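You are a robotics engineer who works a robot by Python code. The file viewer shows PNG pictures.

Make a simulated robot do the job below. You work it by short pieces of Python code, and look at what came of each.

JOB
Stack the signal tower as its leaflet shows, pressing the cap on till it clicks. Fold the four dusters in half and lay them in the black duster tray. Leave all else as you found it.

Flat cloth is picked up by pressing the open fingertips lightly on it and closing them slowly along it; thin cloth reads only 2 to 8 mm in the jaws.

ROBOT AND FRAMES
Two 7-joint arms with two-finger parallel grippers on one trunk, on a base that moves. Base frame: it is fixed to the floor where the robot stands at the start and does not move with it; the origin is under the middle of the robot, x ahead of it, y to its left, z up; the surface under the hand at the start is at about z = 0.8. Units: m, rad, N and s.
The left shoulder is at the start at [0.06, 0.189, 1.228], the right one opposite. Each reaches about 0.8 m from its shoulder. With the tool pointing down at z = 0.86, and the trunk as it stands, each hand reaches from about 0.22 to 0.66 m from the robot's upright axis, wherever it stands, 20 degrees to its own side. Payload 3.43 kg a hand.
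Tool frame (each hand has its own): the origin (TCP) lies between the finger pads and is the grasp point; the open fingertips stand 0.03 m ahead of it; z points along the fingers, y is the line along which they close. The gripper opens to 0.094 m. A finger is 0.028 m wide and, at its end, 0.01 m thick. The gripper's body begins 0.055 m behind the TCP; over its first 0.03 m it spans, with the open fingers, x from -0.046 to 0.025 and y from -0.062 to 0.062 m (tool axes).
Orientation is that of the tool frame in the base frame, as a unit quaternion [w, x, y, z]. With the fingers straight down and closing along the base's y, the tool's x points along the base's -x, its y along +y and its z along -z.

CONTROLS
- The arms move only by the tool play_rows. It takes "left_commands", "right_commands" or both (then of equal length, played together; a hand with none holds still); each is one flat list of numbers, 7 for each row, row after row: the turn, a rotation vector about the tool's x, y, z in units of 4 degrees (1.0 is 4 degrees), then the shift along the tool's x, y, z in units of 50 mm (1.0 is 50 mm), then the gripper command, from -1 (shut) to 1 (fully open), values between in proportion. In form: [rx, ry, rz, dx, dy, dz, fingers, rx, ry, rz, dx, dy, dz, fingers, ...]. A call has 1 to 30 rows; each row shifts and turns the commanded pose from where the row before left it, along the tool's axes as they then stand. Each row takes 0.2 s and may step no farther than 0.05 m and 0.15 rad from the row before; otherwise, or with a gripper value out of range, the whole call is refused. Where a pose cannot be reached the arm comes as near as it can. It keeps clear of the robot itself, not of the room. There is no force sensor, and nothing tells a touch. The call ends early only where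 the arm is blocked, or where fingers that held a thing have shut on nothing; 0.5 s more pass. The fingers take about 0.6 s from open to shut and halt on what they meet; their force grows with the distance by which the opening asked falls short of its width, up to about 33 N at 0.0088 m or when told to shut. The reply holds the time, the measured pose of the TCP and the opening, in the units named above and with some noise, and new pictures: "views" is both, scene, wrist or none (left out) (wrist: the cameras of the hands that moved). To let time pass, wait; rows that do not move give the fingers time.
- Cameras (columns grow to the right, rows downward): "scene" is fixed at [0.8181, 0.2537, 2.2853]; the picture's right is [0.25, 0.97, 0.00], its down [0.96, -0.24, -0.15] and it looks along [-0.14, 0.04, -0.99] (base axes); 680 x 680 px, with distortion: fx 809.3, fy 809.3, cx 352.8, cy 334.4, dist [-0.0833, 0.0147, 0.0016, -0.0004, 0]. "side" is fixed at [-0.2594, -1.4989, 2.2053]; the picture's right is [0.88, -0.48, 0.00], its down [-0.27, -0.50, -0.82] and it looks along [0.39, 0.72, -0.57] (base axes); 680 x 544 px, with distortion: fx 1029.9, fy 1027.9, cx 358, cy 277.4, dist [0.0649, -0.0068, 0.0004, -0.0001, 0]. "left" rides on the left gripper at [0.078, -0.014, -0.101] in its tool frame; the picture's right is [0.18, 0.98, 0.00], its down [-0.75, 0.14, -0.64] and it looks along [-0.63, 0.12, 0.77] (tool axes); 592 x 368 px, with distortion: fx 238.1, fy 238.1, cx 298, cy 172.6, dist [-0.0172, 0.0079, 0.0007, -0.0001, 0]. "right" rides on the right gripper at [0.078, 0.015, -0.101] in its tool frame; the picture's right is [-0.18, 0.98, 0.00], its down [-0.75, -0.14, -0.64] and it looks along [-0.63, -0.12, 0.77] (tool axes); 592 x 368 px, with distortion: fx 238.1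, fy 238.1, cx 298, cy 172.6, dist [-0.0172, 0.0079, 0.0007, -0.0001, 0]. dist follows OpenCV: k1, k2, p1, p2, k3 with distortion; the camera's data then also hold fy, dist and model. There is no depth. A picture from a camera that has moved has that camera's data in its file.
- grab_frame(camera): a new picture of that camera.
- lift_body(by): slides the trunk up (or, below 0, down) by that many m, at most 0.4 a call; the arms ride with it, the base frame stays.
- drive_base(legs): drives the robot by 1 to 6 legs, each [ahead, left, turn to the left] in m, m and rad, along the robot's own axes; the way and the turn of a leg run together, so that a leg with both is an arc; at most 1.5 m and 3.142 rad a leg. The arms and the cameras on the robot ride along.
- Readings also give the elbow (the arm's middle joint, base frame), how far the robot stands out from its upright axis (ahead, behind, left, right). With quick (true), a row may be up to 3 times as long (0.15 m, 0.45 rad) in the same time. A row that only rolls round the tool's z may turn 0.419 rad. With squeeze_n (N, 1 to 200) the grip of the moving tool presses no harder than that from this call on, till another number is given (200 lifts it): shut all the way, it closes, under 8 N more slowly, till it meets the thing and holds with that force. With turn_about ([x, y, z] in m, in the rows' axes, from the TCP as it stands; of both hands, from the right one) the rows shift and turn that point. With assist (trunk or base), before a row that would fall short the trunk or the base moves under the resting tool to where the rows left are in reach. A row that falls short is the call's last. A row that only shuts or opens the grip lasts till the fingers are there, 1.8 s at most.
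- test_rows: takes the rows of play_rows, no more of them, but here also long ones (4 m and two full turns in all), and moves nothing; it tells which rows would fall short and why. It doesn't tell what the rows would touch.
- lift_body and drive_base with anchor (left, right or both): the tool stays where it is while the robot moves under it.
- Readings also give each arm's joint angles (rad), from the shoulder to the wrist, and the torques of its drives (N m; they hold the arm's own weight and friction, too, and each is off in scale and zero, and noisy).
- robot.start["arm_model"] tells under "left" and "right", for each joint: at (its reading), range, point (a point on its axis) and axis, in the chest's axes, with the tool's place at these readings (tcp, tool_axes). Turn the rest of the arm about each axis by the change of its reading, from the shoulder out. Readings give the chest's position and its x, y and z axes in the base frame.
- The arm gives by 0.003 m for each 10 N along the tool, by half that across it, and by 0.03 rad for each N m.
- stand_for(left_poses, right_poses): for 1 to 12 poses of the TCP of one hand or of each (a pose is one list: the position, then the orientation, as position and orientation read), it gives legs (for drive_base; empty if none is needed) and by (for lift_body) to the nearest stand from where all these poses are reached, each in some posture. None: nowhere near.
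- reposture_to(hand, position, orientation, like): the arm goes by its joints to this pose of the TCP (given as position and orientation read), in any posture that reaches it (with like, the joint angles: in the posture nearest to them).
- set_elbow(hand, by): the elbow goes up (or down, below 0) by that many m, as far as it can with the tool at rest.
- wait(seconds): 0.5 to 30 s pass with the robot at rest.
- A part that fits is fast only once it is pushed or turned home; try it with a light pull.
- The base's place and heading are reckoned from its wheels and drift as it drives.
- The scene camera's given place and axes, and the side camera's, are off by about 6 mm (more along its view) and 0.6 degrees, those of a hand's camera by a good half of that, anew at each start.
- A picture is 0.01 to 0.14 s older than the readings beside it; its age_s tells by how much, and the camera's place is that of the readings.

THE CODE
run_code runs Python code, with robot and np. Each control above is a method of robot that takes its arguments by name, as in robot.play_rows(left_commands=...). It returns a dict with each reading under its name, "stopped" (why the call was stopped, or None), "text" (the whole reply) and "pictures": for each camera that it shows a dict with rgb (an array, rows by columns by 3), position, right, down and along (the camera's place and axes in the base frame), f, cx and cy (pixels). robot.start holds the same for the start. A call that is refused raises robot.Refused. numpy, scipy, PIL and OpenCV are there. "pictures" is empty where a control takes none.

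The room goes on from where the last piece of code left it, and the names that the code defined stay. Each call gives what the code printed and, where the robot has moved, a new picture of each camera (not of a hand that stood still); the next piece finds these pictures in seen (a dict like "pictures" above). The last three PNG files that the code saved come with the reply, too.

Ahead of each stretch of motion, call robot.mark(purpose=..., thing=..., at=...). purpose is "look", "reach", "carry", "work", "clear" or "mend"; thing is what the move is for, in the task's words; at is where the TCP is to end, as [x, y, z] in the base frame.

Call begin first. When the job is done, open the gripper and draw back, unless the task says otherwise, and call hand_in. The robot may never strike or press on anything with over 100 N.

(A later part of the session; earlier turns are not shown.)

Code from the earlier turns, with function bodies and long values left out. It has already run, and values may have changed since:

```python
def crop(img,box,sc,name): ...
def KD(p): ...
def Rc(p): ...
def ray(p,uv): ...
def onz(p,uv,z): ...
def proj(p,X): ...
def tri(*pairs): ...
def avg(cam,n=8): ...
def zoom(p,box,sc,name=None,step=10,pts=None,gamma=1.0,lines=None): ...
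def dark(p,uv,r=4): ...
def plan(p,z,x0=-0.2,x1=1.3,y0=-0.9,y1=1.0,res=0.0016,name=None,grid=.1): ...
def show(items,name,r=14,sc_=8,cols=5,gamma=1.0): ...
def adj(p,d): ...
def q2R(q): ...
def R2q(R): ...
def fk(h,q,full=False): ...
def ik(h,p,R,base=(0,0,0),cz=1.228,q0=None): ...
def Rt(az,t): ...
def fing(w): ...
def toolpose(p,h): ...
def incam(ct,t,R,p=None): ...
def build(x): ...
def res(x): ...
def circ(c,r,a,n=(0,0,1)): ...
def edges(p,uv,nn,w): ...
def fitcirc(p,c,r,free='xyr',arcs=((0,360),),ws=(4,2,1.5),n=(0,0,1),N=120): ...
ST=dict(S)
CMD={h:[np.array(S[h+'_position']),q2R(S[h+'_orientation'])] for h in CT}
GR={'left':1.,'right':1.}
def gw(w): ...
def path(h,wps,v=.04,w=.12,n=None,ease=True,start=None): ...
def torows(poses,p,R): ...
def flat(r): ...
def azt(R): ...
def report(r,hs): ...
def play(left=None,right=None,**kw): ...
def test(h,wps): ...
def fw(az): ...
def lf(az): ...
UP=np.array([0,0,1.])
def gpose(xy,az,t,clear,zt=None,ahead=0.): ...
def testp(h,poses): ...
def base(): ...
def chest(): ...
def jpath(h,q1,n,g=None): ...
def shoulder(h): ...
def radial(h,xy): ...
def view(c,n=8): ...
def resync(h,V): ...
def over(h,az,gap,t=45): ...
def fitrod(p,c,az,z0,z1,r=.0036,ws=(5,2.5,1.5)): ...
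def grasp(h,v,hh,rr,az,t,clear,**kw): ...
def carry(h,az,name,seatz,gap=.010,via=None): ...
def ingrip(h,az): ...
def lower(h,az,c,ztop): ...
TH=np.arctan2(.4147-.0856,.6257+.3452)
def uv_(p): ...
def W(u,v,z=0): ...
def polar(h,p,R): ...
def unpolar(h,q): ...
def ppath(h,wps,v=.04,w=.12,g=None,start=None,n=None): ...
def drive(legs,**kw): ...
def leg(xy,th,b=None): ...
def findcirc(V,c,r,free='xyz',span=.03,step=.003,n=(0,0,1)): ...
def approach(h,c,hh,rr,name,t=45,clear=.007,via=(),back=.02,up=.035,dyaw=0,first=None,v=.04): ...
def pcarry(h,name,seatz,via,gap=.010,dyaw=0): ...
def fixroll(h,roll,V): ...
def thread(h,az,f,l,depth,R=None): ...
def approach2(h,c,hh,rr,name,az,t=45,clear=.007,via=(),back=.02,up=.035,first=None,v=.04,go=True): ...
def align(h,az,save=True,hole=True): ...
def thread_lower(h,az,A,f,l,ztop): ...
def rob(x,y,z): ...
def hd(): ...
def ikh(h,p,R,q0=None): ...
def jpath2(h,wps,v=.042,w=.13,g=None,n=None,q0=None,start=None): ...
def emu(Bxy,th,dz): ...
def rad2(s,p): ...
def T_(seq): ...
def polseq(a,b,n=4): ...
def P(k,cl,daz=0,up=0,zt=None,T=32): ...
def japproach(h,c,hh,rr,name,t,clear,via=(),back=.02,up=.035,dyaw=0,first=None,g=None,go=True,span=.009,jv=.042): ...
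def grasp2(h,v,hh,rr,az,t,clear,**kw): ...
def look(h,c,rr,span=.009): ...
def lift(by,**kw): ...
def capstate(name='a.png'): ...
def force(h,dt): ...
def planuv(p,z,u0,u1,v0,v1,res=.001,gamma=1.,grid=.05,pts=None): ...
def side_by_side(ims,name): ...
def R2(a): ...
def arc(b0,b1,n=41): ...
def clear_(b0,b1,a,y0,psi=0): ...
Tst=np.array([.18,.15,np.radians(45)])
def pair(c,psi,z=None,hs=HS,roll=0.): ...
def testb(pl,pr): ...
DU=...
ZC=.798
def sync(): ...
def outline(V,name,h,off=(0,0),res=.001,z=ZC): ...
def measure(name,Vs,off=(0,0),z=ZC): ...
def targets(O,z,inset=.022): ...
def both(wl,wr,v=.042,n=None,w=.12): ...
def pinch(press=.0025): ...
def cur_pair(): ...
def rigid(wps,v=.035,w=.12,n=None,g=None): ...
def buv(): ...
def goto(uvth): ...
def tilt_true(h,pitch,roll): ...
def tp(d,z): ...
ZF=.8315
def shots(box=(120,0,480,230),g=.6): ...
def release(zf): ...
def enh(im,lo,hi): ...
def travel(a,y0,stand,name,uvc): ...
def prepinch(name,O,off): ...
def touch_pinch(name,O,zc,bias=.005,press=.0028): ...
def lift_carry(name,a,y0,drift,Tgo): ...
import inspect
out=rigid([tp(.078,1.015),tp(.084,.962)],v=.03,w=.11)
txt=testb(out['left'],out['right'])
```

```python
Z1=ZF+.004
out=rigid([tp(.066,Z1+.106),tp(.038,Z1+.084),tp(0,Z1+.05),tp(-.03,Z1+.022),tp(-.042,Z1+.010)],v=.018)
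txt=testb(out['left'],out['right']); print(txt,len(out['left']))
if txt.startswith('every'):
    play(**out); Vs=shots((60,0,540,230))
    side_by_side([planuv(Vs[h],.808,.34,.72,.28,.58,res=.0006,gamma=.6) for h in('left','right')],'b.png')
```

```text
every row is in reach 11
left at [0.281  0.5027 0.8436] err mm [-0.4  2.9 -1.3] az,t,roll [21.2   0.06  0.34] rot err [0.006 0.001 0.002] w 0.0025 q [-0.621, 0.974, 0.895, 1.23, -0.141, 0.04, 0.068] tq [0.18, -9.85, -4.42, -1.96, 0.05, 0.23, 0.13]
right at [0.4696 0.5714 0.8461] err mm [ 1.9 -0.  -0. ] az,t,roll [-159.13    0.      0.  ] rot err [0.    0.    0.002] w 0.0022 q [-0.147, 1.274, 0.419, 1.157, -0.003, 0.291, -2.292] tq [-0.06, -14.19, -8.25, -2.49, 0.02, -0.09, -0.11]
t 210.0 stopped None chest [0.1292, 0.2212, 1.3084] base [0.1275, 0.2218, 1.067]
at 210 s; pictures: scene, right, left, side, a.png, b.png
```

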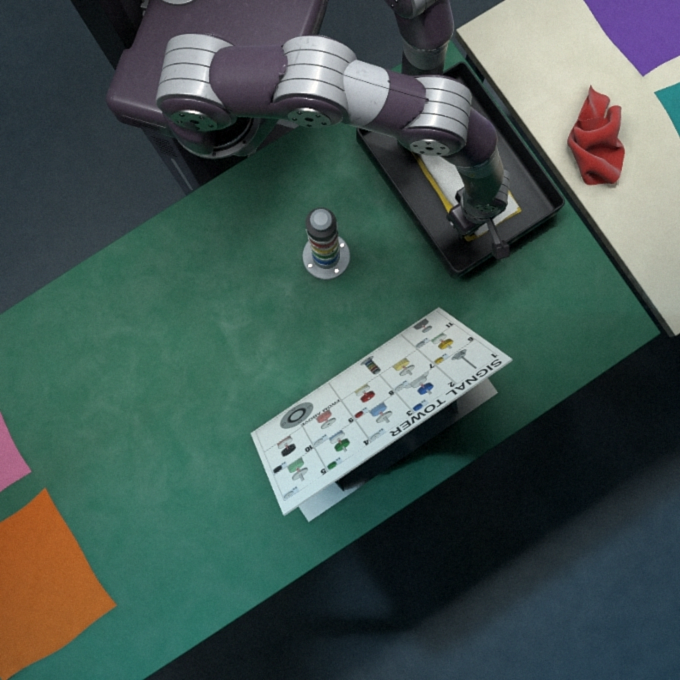

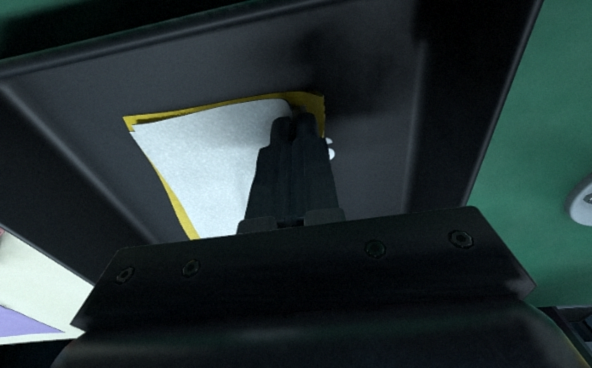

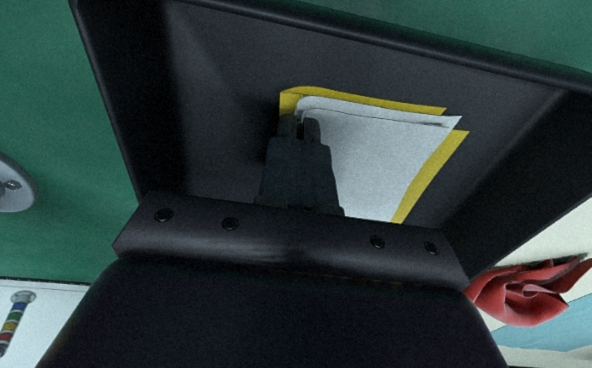

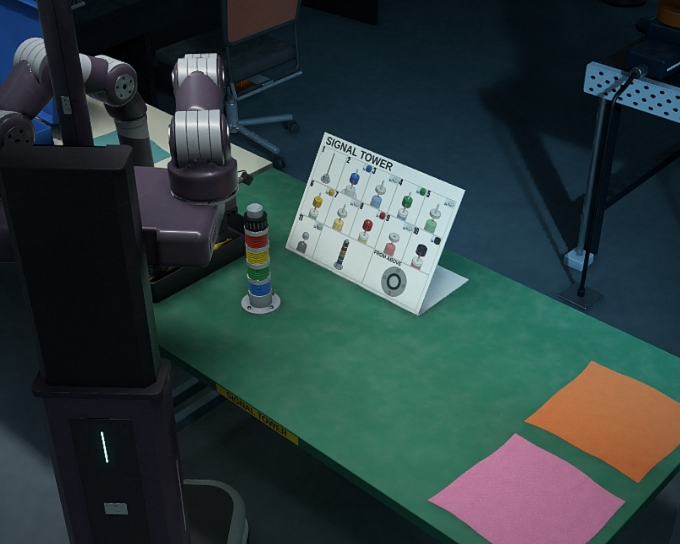

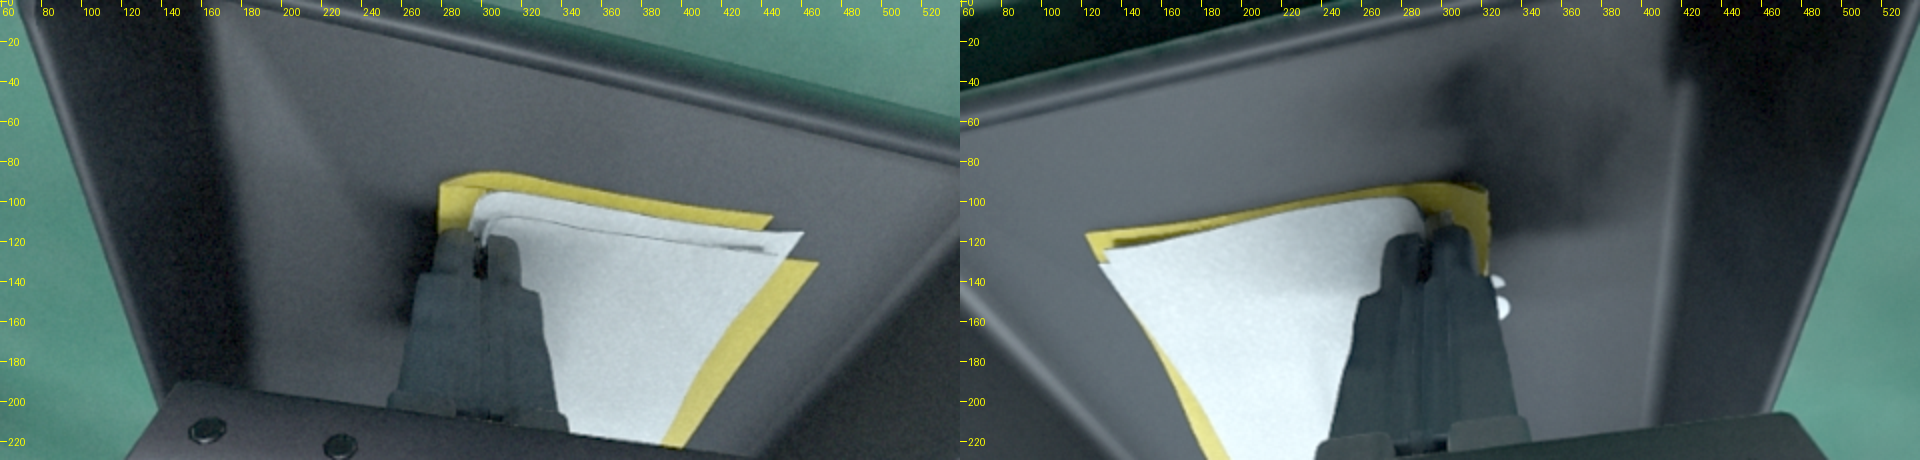

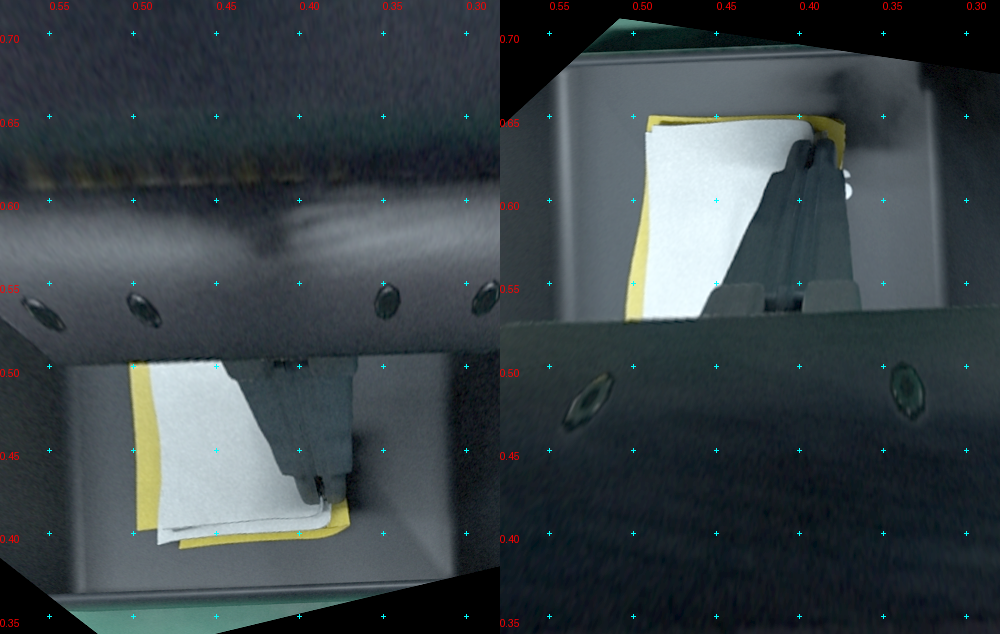

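```python
robot.mark(purpose='clear',thing='white duster',at=list(CMD['right'][0]+UP*.11))
rows=release(Z1); play(**rows)
Vs={h:view(h,4) for h in CMD}
side_by_side([planuv(Vs[h],.808,.34,.72,.28,.58,res=.0005,gamma=.6) for h in('left','right')],'a.png')
zoom(view('scene',3),(340,60,580,290),4,'b.png',20,gamma=.7)
```

```text
left at [0.2863 0.4872 0.9521] err mm [-0.9  2.3 -2.8] az,t,roll [21.21  0.33  0.52] rot err [ 0.011 -0.002  0.002] w 0.0405 q [-0.675, 0.564, 0.923, 1.518, -0.07, 0.129, 0.051] tq [0.06, -8.88, -6.33, -3.17, 0.07, 0.04, -0.01]
right at [0.4743 0.5567 0.9561] err mm [ 0.9  0.2 -0. ] az,t,roll [-159.02    0.15    0.2 ] rot err [-0.004  0.001  0.004] w 0.0402 q [-0.122, 0.892, 0.469, 1.456, 0.0, 0.328, -2.321] tq [0.38, -13.2, -9.71, -2.68, 0.11, -0.07, -0.13]
t 212.7 stopped None chest [0.129, 0.221, 1.3084] base [0.1275, 0.2218, 1.067]
at 213 s; pictures: scene, right, left, side, a.png, b.png
```

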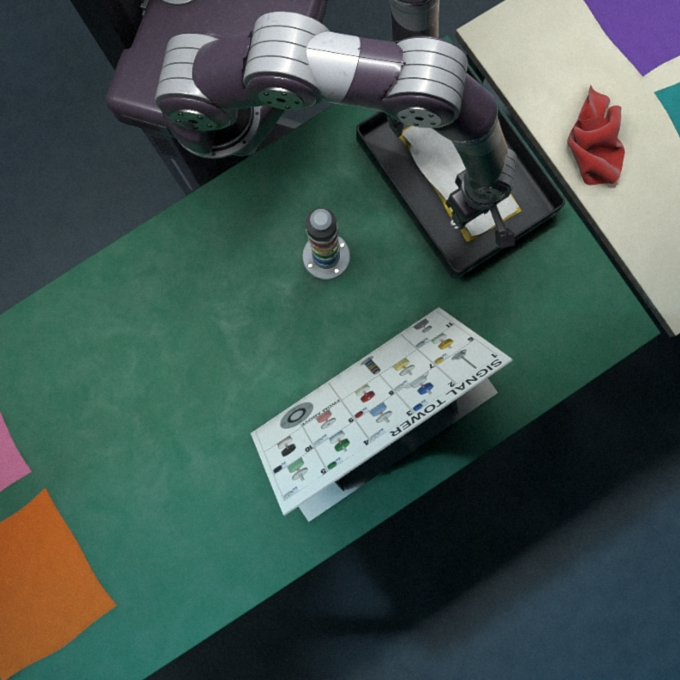

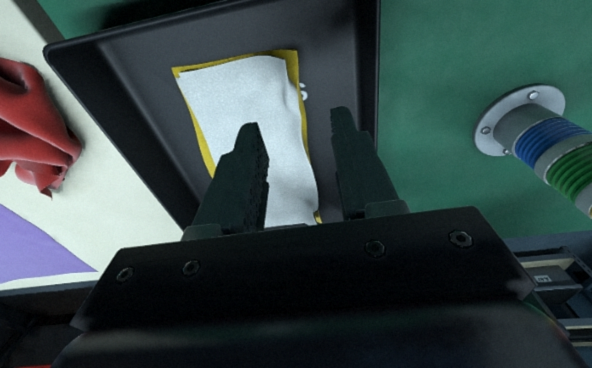

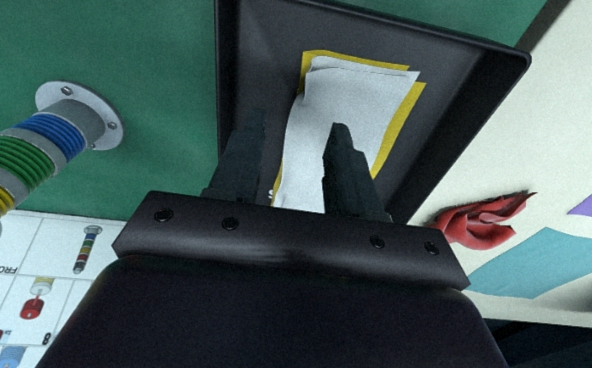

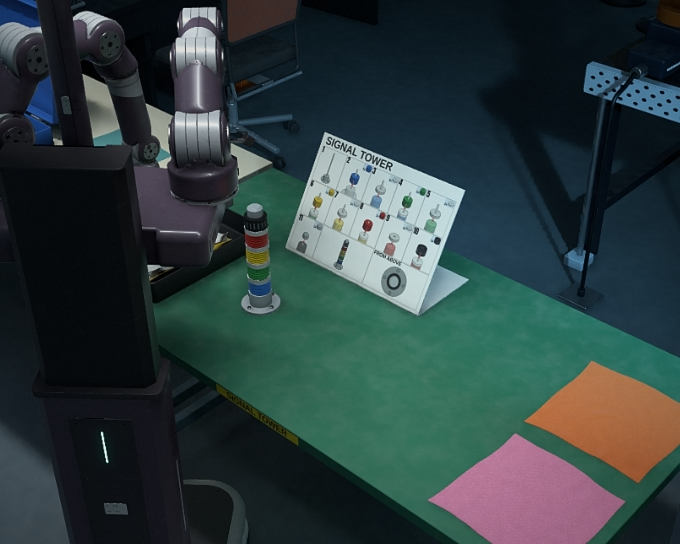

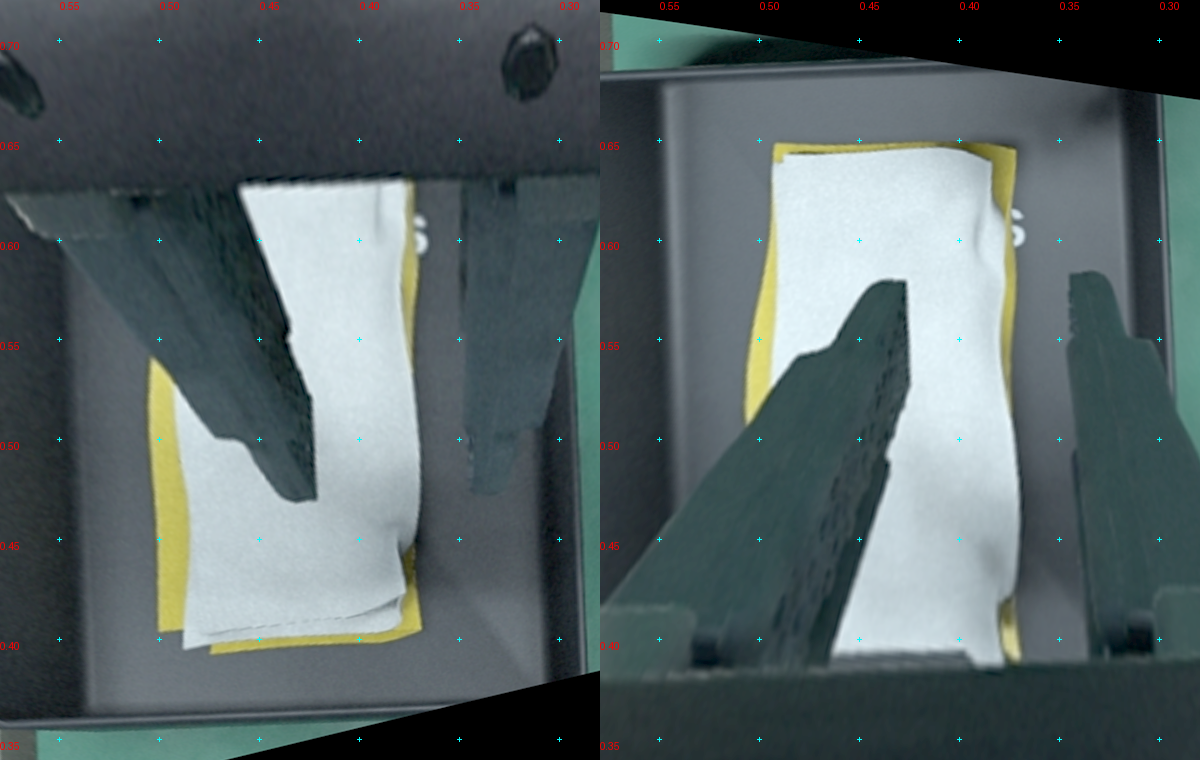

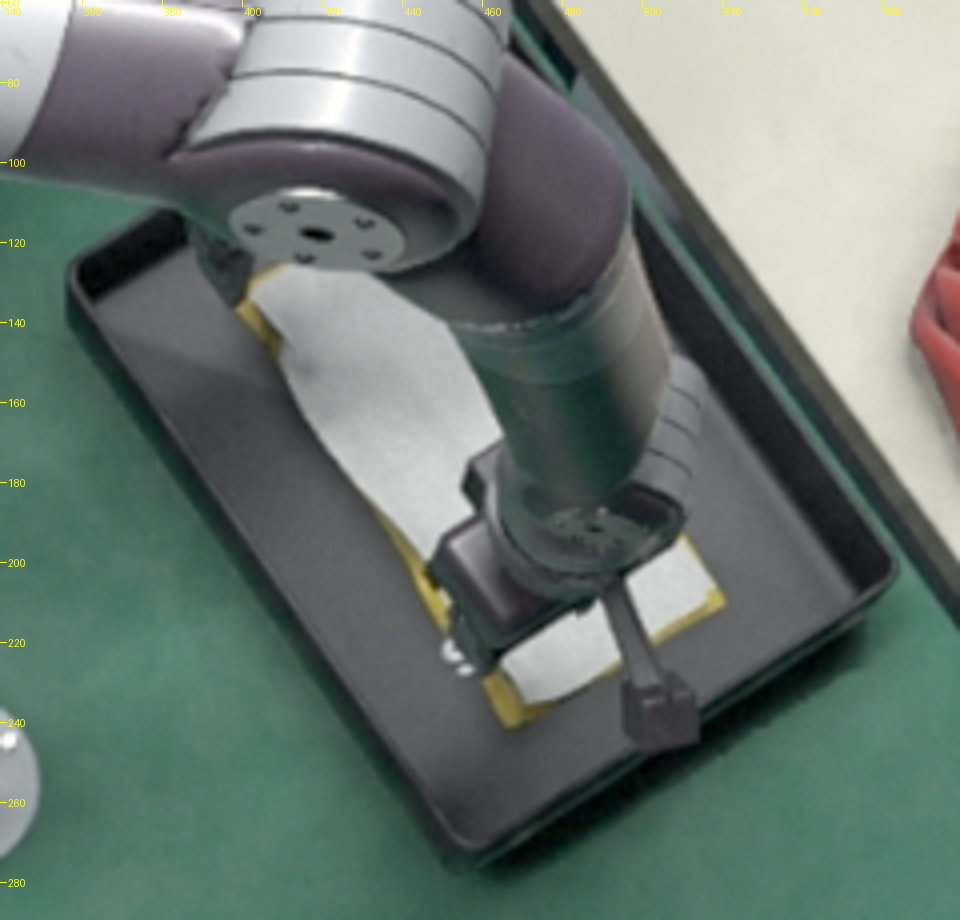

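```python
for k,d in DU.items():
    print(k,{a:np.round(b,3) for a,b in d.items()})
print(Tst,buv(),ZC)
```

```text
yellow {'NL': array([ 0.317, -0.26 ]), 'NR': array([ 0.321, -0.509]), 'FL': array([ 0.57 , -0.262]), 'FR': array([ 0.57 , -0.511])}
white {'NL': array([ 0.624, -0.252]), 'NR': array([ 0.614, -0.502]), 'FL': array([ 0.877, -0.267]), 'FR': array([ 0.864, -0.517])}
pink {'NL': array([ 0.326, -0.544]), 'NR': array([ 0.315, -0.794]), 'FL': array([ 0.577, -0.559]), 'FR': array([ 0.566, -0.807])}
orange {'NL': array([ 0.616, -0.551]), 'NR': array([ 0.621, -0.8  ]), 'FL': array([ 0.868, -0.549]), 'FR': array([ 0.872, -0.799])}
[0.18   0.15   0.7854] [0.192  0.169  0.7402] 0.798
at 213 s; pictures: none, as the robot has not moved
```

```python
print(clear_(buv(),np.array([.06,-.52,0]),.385,-.155))
Vs=travel(.385,-.155,(.06,-.52,0.),'pink',(.446,-.676))
if Vs: O=measure('pink',Vs,(.011,.004))
```

```text
(array([-0.006,  0.097,  0.042]), array([ 0.445, -0.675]))
every row is in reach 9
left at [0.3606 0.5334 1.1129] err mm [-1.1  1.1 -1.5] az,t,roll [-28.71  -0.42   0.25] rot err [0.007 0.004 0.002] w 0.0505 q [-0.639, 0.389, 0.607, 1.492, -0.014, 0.651, -0.916] tq [-0.03, -9.85, -7.48, -5.91, 0.04, -0.07, 0.08]
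right at [0.5377 0.4355 1.1165] err mm [ 1.2 -0.5  0.9] az,t,roll [151.04   0.03  -0.11] rot err [ 0.002 -0.001  0.003] w 0.0503 q [0.195, 0.3, 0.468, 1.918, 0.0, 0.452, -1.766] tq [-0.1, -9.57, -8.8, -2.71, 0.05, -0.13, -0.08]
t 215.2 stopped None chest [0.1291, 0.2204, 1.3084] base [0.1275, 0.2218, 1.067]
left at [ 0.6152 -0.4053  1.1122] err mm [ 6.3  0.  -2.2] az,t,roll [-69.48  -0.42   0.41] rot err [ 0.009 -0.004 -0.001] w 0.0505 q [-0.641, 0.391, 0.607, 1.492, -0.016, 0.649, -0.913] tq [0.29, -9.51, -7.7, -6.61, 0.05, 0.04, -0.01]
right at [ 0.6855 -0.5938  1.1161] err mm [ 6.6 -1.6  0.5] az,t,roll [110.2    0.07  -0.09] rot err [ 0.002 -0.001 -0.001] w 0.0503 q [0.194, 0.302, 0.468, 1.918, -0.002, 0.45, -1.763] tq [0.16, -9.08, -9.07, -3.08, 0.08, -0.04, -0.04]
t 219.6 stopped None chest [0.2357, -0.49, 1.3086] base [0.229, -0.4885, 0.358]
[ 0.06   -0.536   0.0312]
left {'N': array([ 0.3495, -0.5505]), 'F': array([ 0.5975, -0.5605]), 'mid': array([ 0.4735, -0.5575])} side 0.2482 off [ 0.023 -0.006] [ 0.021 -0.001]
right {'N': array([ 0.3375, -0.7875]), 'F': array([ 0.5865, -0.7965]), 'mid': array([ 0.462 , -0.7995])} side 0.2492 off [0.022 0.006] [0.021 0.011]
at 220 s; pictures: scene, right, left, side, a.png
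```

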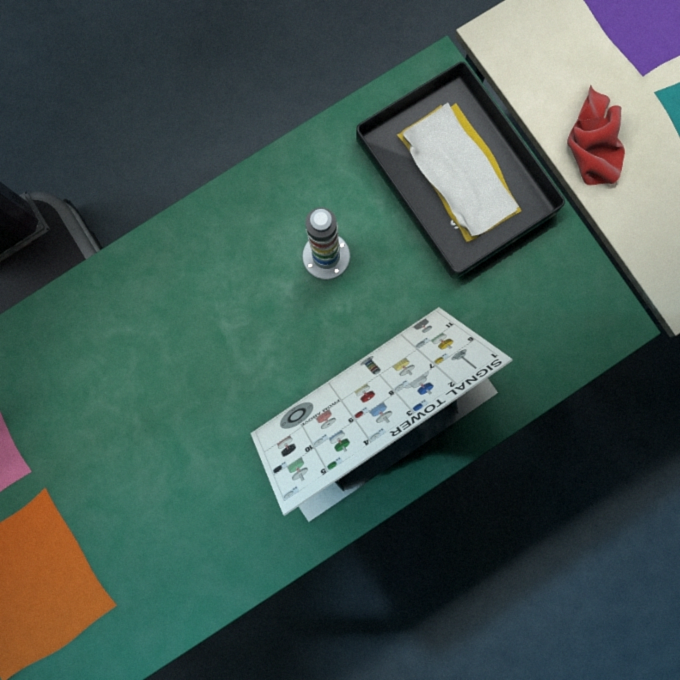

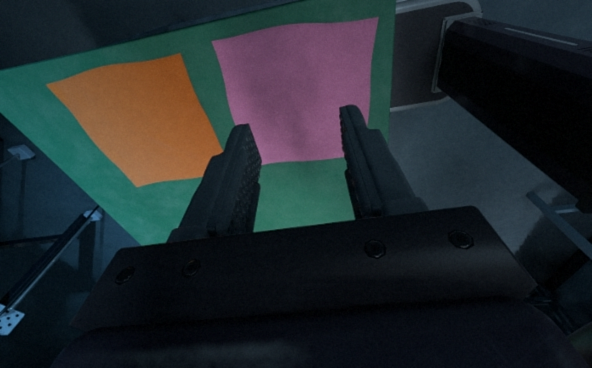

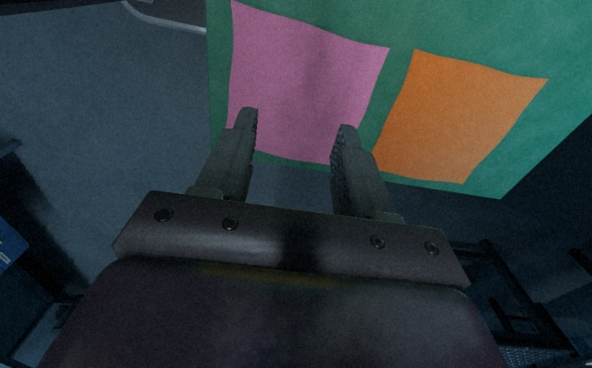

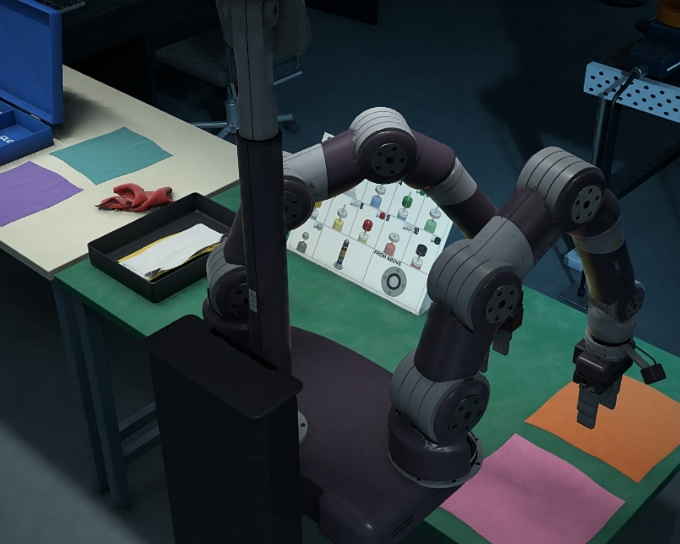

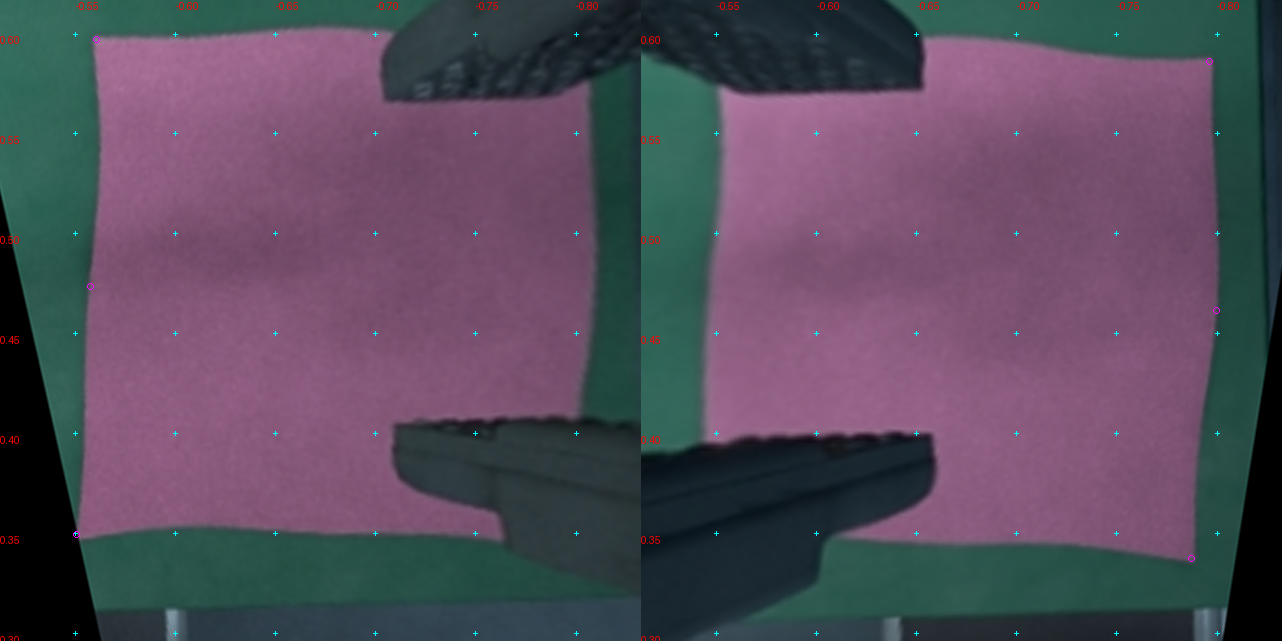

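```python
Vs,O=prepinch('pink',O,(.022,.003))
```

```text
every row is in reach
left at [ 0.6379 -0.3924  0.8672] err mm [ 0.6  3.5 -0.8] az,t,roll [-73.74  -0.28   0.37] rot err [ 0.006 -0.005 -0.005] w 0.0505 q [-0.597, 1.129, 0.628, 1.018, -0.021, 0.365, -1.021] tq [-0.01, -11.86, -6.88, -4.86, 0.06, 0.06, 0.01]
right at [ 0.6916 -0.5871  0.8678] err mm [ 1.6 -0.  -0.2] az,t,roll [106.51   0.23  -0.12] rot err [ 0.004 -0.001 -0.   ] w 0.0503 q [0.182, 1.025, 0.634, 1.433, 0.047, 0.047, -1.735] tq [0.02, -12.07, -7.78, -1.26, 0.05, -0.03, -0.05]
t 222.1 stopped None chest [0.2367, -0.4894, 1.3085] base [0.229, -0.4885, 0.358]
left {'N': array([ 0.3475, -0.5495]), 'F': array([ 0.5945, -0.5585]), 'mid': array([ 0.471 , -0.5555])} side 0.2472 off [ 0.021 -0.005] [0.018 0.001]
right {'N': array([ 0.3385, -0.7895]), 'F': array([ 0.5885, -0.7985]), 'mid': array([ 0.4635, -0.8015])} side 0.2502 off [0.024 0.004] [0.023 0.009]
left [ 0.479 -0.577] 0.8677738136482671 (-73.63, -0.21, 0.21)
right [ 0.466 -0.777] 0.8674993803031773 (106.51, 0.15, 0.01)
at 222 s; pictures: scene, right, left, side, a.png
```

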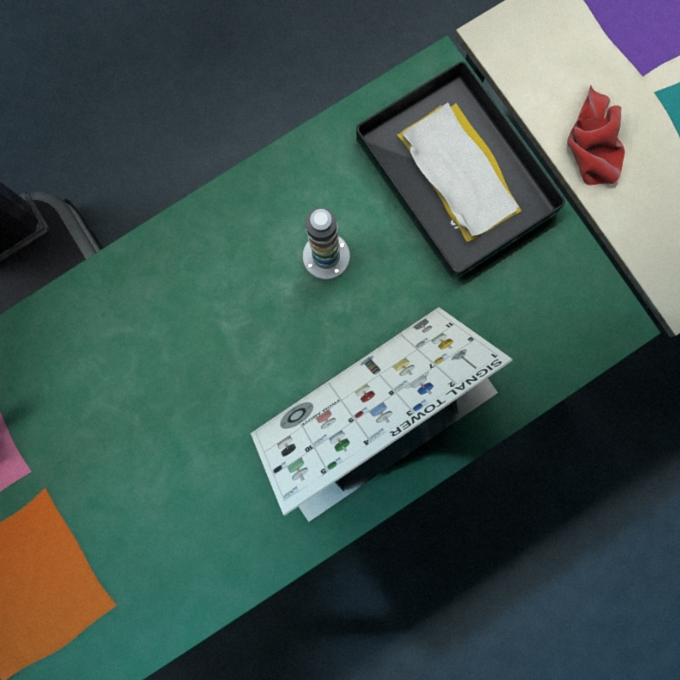

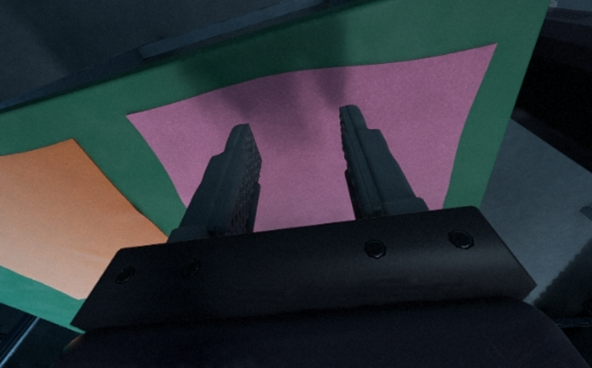

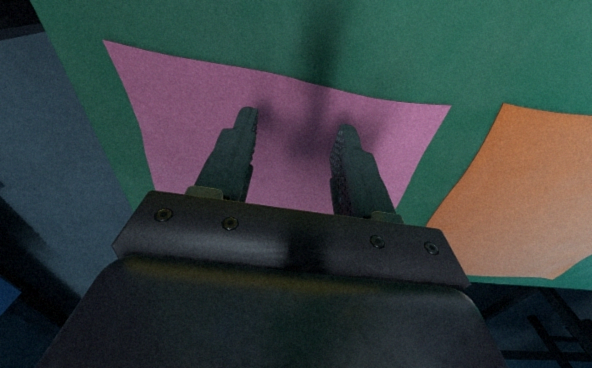

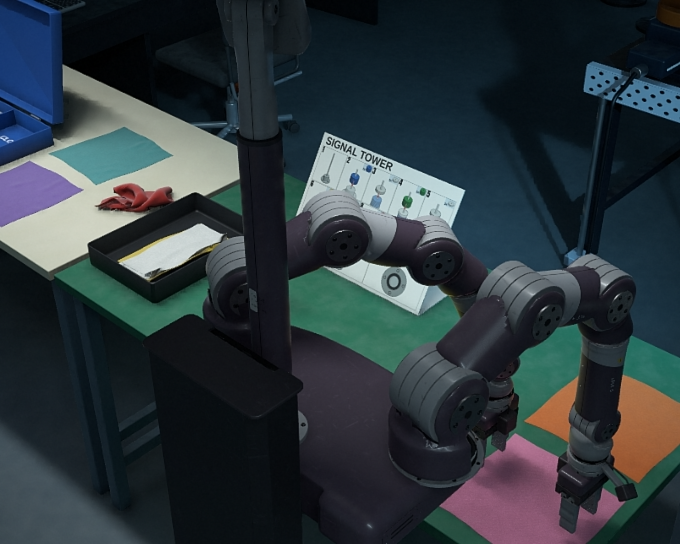

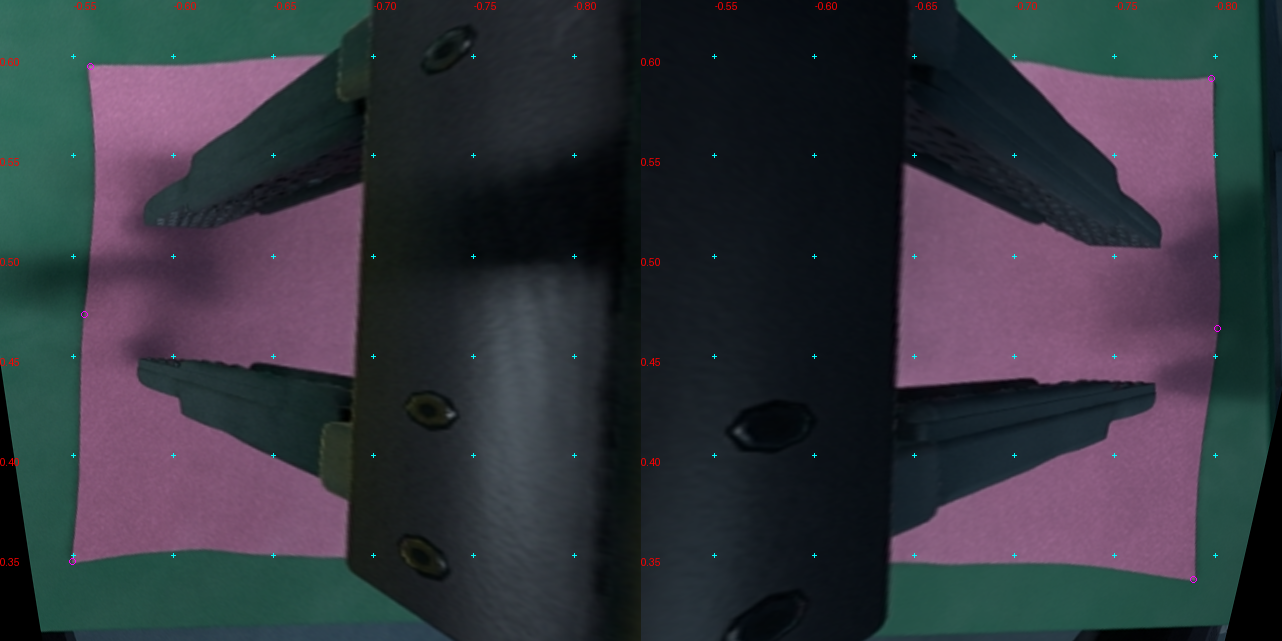

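```python
Vs=touch_pinch('pink',O,dict(left=.8284,right=.8311),bias=.0045)
```

```text
left at [ 0.6365 -0.3933  0.828 ] err mm [0.8 1.  2.4] az,t,roll [-73.58  -0.21   0.28] rot err [ 0.005 -0.004 -0.002] w 0.0503 q [-0.599, 1.283, 0.586, 0.909, -0.017, 0.36, -1.023] tq [0.45, -9.76, -4.34, -2.77, -0.03, -0.05, -0.02]
right at [ 0.6951 -0.5893  0.8309] err mm [ 1.6 -1.3  2.6] az,t,roll [106.51   0.18   0.14] rot err [ 0.002  0.003 -0.   ] w 0.0501 q [0.188, 1.166, 0.611, 1.311, 0.038, 0.056, -1.733] tq [0.54, -11.43, -6.24, -0.76, -0.02, -0.29, -0.07]
t 223.9 stopped None chest [0.2352, -0.4894, 1.3087] base [0.229, -0.4885, 0.358]
left pressed in mm 3.2 force -6.9
right pressed in mm 2.3 force -3.4
left at [ 0.6369 -0.3935  0.828 ] err mm [1.2 0.8 2. ] az,t,roll [-73.58  -0.16   0.6 ] rot err [ 0.006 -0.009 -0.002] w 0.0022 q [-0.6, 1.278, 0.59, 0.913, -0.023, 0.353, -1.016] tq [-0.4, -9.23, -3.73, -1.51, 0.1, 0.46, 0.06]
right at [ 0.6958 -0.5887  0.8309] err mm [ 2.3 -0.7  3.1] az,t,roll [106.67  -0.18  -0.14] rot err [-0.002 -0.003  0.002] w 0.0024 q [0.185, 1.161, 0.62, 1.307, -0.068, 0.052, -1.627] tq [0.8, -10.69, -5.73, -0.66, 0.1, -0.13, -0.04]
t 229.0 stopped None chest [0.2359, -0.4894, 1.3083] base [0.2291, -0.4885, 0.358]
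left [ 0.4773 -0.5783]
right [ 0.4694 -0.7797]
at 229 s; pictures: scene, right, left, side, a.png
```

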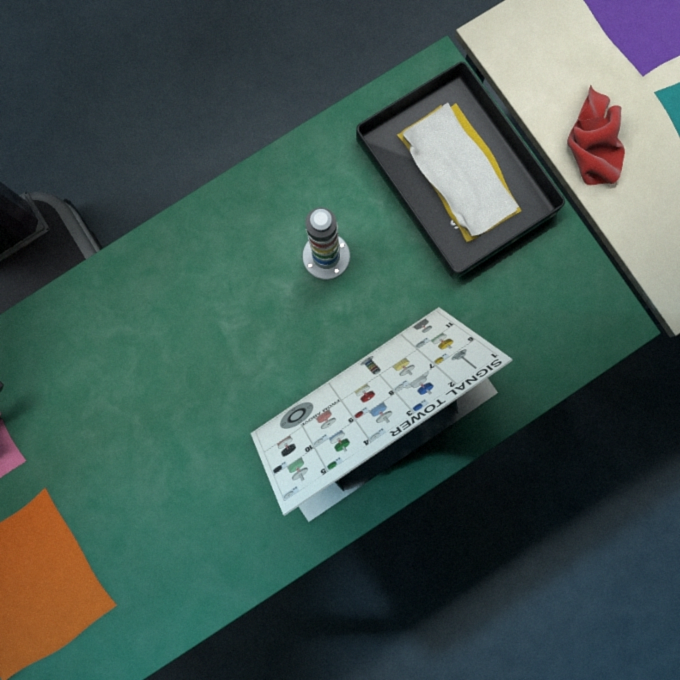

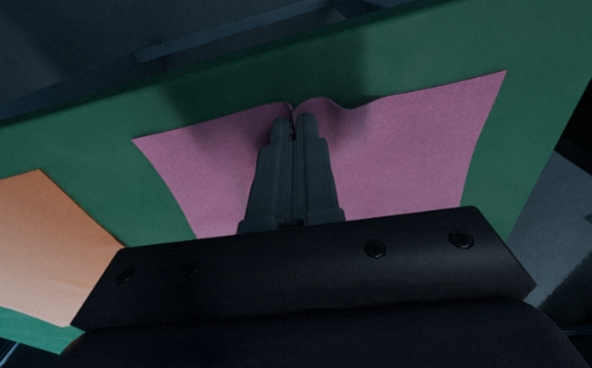

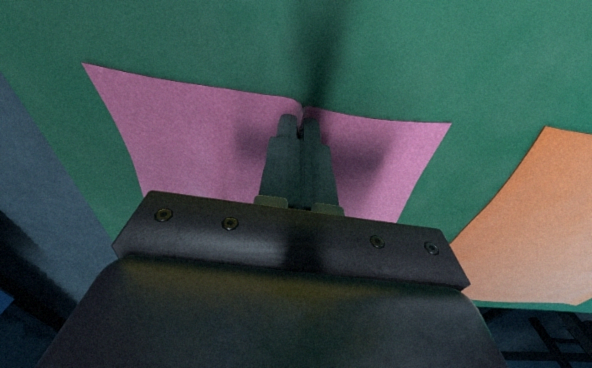

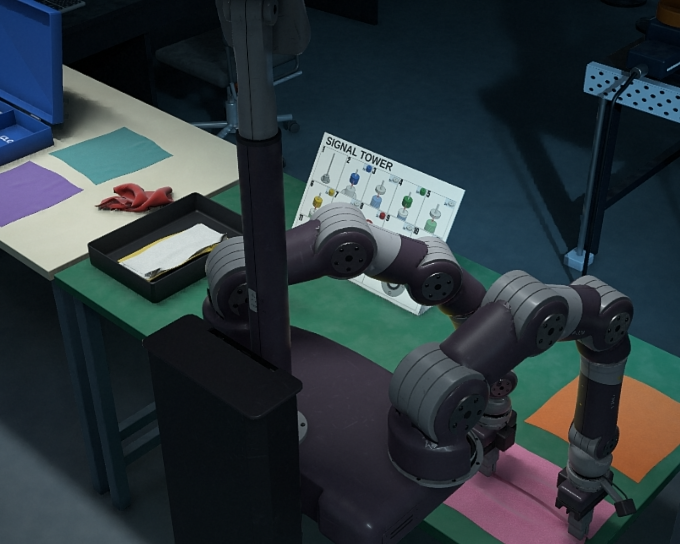

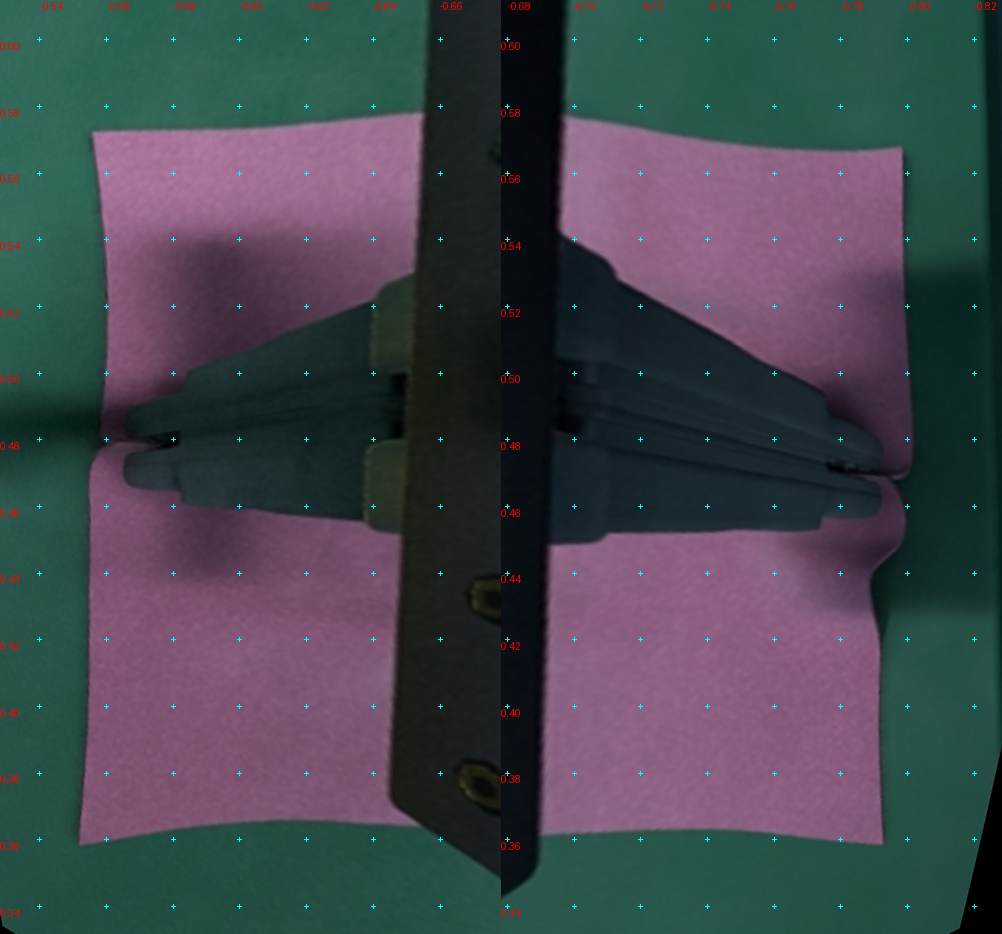

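```python
b=buv()-np.r_[.022,.003,0]
for a in(.44,.46,.48,.5,.52,.54):
    for y0 in(0,-.05,-.1,-.15):
        print(a,y0,clear_(b,Tst,a,y0),clear_(b,np.array([.205,.152,.74]),a,y0))
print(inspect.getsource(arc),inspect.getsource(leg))
```

```text
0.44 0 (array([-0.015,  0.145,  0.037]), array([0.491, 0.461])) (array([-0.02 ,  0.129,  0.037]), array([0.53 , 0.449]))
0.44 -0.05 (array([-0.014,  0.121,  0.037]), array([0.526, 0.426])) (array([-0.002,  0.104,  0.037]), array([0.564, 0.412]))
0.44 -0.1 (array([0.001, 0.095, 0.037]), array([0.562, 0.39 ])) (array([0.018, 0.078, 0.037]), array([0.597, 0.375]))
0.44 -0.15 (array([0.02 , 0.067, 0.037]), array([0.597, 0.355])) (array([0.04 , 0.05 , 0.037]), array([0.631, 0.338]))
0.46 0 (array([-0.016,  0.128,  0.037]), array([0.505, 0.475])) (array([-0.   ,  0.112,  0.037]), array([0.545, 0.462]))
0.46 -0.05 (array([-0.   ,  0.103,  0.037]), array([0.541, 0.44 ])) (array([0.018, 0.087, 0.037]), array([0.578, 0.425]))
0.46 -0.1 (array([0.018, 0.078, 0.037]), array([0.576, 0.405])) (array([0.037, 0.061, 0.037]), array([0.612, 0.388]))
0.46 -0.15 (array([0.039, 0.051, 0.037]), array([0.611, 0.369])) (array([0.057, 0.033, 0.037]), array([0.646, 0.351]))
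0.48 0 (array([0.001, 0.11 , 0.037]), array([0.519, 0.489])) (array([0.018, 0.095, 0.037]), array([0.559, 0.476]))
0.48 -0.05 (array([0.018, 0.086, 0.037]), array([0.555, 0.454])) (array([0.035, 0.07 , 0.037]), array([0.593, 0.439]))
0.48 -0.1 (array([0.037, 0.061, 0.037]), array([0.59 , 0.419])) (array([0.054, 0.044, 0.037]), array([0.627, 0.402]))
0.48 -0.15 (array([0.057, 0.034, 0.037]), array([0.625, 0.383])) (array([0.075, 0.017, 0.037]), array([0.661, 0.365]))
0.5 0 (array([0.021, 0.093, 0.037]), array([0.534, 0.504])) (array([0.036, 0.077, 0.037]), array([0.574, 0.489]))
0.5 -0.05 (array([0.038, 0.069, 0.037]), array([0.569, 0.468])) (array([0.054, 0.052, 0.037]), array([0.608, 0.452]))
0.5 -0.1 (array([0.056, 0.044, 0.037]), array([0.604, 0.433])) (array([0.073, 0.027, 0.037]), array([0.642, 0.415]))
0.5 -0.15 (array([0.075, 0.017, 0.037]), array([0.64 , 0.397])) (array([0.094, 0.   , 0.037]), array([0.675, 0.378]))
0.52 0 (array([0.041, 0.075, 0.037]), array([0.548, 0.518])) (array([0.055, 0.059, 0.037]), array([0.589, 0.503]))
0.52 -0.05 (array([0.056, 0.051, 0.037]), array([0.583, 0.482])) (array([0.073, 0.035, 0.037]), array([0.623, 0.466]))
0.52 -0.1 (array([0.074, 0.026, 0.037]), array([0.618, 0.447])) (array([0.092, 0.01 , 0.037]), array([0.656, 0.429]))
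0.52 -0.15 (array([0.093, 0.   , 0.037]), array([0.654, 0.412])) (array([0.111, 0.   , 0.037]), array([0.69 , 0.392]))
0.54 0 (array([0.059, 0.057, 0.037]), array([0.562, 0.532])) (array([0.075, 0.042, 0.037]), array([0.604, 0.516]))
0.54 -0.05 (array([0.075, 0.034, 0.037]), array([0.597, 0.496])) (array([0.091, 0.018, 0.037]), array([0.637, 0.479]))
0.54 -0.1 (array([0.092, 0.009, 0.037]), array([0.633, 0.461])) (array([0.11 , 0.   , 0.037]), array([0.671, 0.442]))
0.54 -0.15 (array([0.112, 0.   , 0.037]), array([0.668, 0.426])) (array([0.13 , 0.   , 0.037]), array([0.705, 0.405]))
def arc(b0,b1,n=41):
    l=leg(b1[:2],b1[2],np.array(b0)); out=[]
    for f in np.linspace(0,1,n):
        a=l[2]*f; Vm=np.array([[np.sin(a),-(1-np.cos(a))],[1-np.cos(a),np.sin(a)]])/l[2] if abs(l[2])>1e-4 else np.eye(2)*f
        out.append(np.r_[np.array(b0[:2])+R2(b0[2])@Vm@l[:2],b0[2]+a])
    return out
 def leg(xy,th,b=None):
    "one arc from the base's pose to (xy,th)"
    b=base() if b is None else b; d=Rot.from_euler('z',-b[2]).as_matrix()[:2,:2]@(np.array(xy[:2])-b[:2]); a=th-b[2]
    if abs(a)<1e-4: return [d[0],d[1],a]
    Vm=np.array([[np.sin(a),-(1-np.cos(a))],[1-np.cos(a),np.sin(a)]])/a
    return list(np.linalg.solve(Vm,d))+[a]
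at 229 s; pictures: none, as the robot has not moved
```

```python
Vs=lift_carry('pink',.50,-.06,(.022,.003),Tst)
```

```text
clearances [0.04  0.064 0.037] [0.576 0.461]
every row is in reach 10
left at [ 0.6814 -0.2742  1.0296] err mm [-1.6  0.6  0.5] az,t,roll [-69.73  -0.2    0.28] rot err [ 0.005 -0.003 -0.003] w 0.0022 q [-0.319, 0.73, 0.565, 1.23, -0.01, 0.609, -1.241] tq [0.8, -11.6, -7.7, -5.42, -0.29, 0.1, 0.12]
right at [ 0.7546 -0.4648  1.0321] err mm [ 0.8 -0.6  1.2] az,t,roll [110.36  -0.13   0.19] rot err [-0.003  0.002 -0.001] w 0.0022 q [-0.073, 0.757, 0.412, 1.44, -0.002, 0.532, -1.497] tq [1.78, -14.2, -9.79, -3.02, -0.15, -0.12, -0.08]
t 231.5 stopped None chest [0.2368, -0.488, 1.3084] base [0.229, -0.4885, 0.358]
left at [0.3477 0.6608 1.0294] err mm [-8.9 -3.2  0.3] az,t,roll [-28.71  -0.22   0.42] rot err [ 0.008 -0.     0.003] w 0.0022 q [-0.321, 0.731, 0.565, 1.229, -0.012, 0.609, -1.239] tq [0.5, -11.85, -7.65, -5.38, -0.12, 0.05, 0.06]
right at [0.5278 0.5655 1.0319] err mm [-6.  -1.1  1. ] az,t,roll [151.29  -0.06   0.22] rot err [-0.004  0.001  0.003] w 0.0022 q [-0.075, 0.759, 0.412, 1.438, -0.003, 0.534, -1.494] tq [0.7, -14.34, -9.41, -3.09, -0.16, -0.14, -0.04]
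t 236.1 stopped None chest [0.1523, 0.2078, 1.3085] base [0.1516, 0.206, 1.068]
[0.21   0.146  0.7412]
left [0.542 0.513] 1.0303241550079283 (-28.69, -0.17, 0.3)
right [0.681 0.367] 1.0317857833277904 (151.29, -0.03, 0.29)
at 238 s; pictures: scene, right, left, side, b.png, a.png
```

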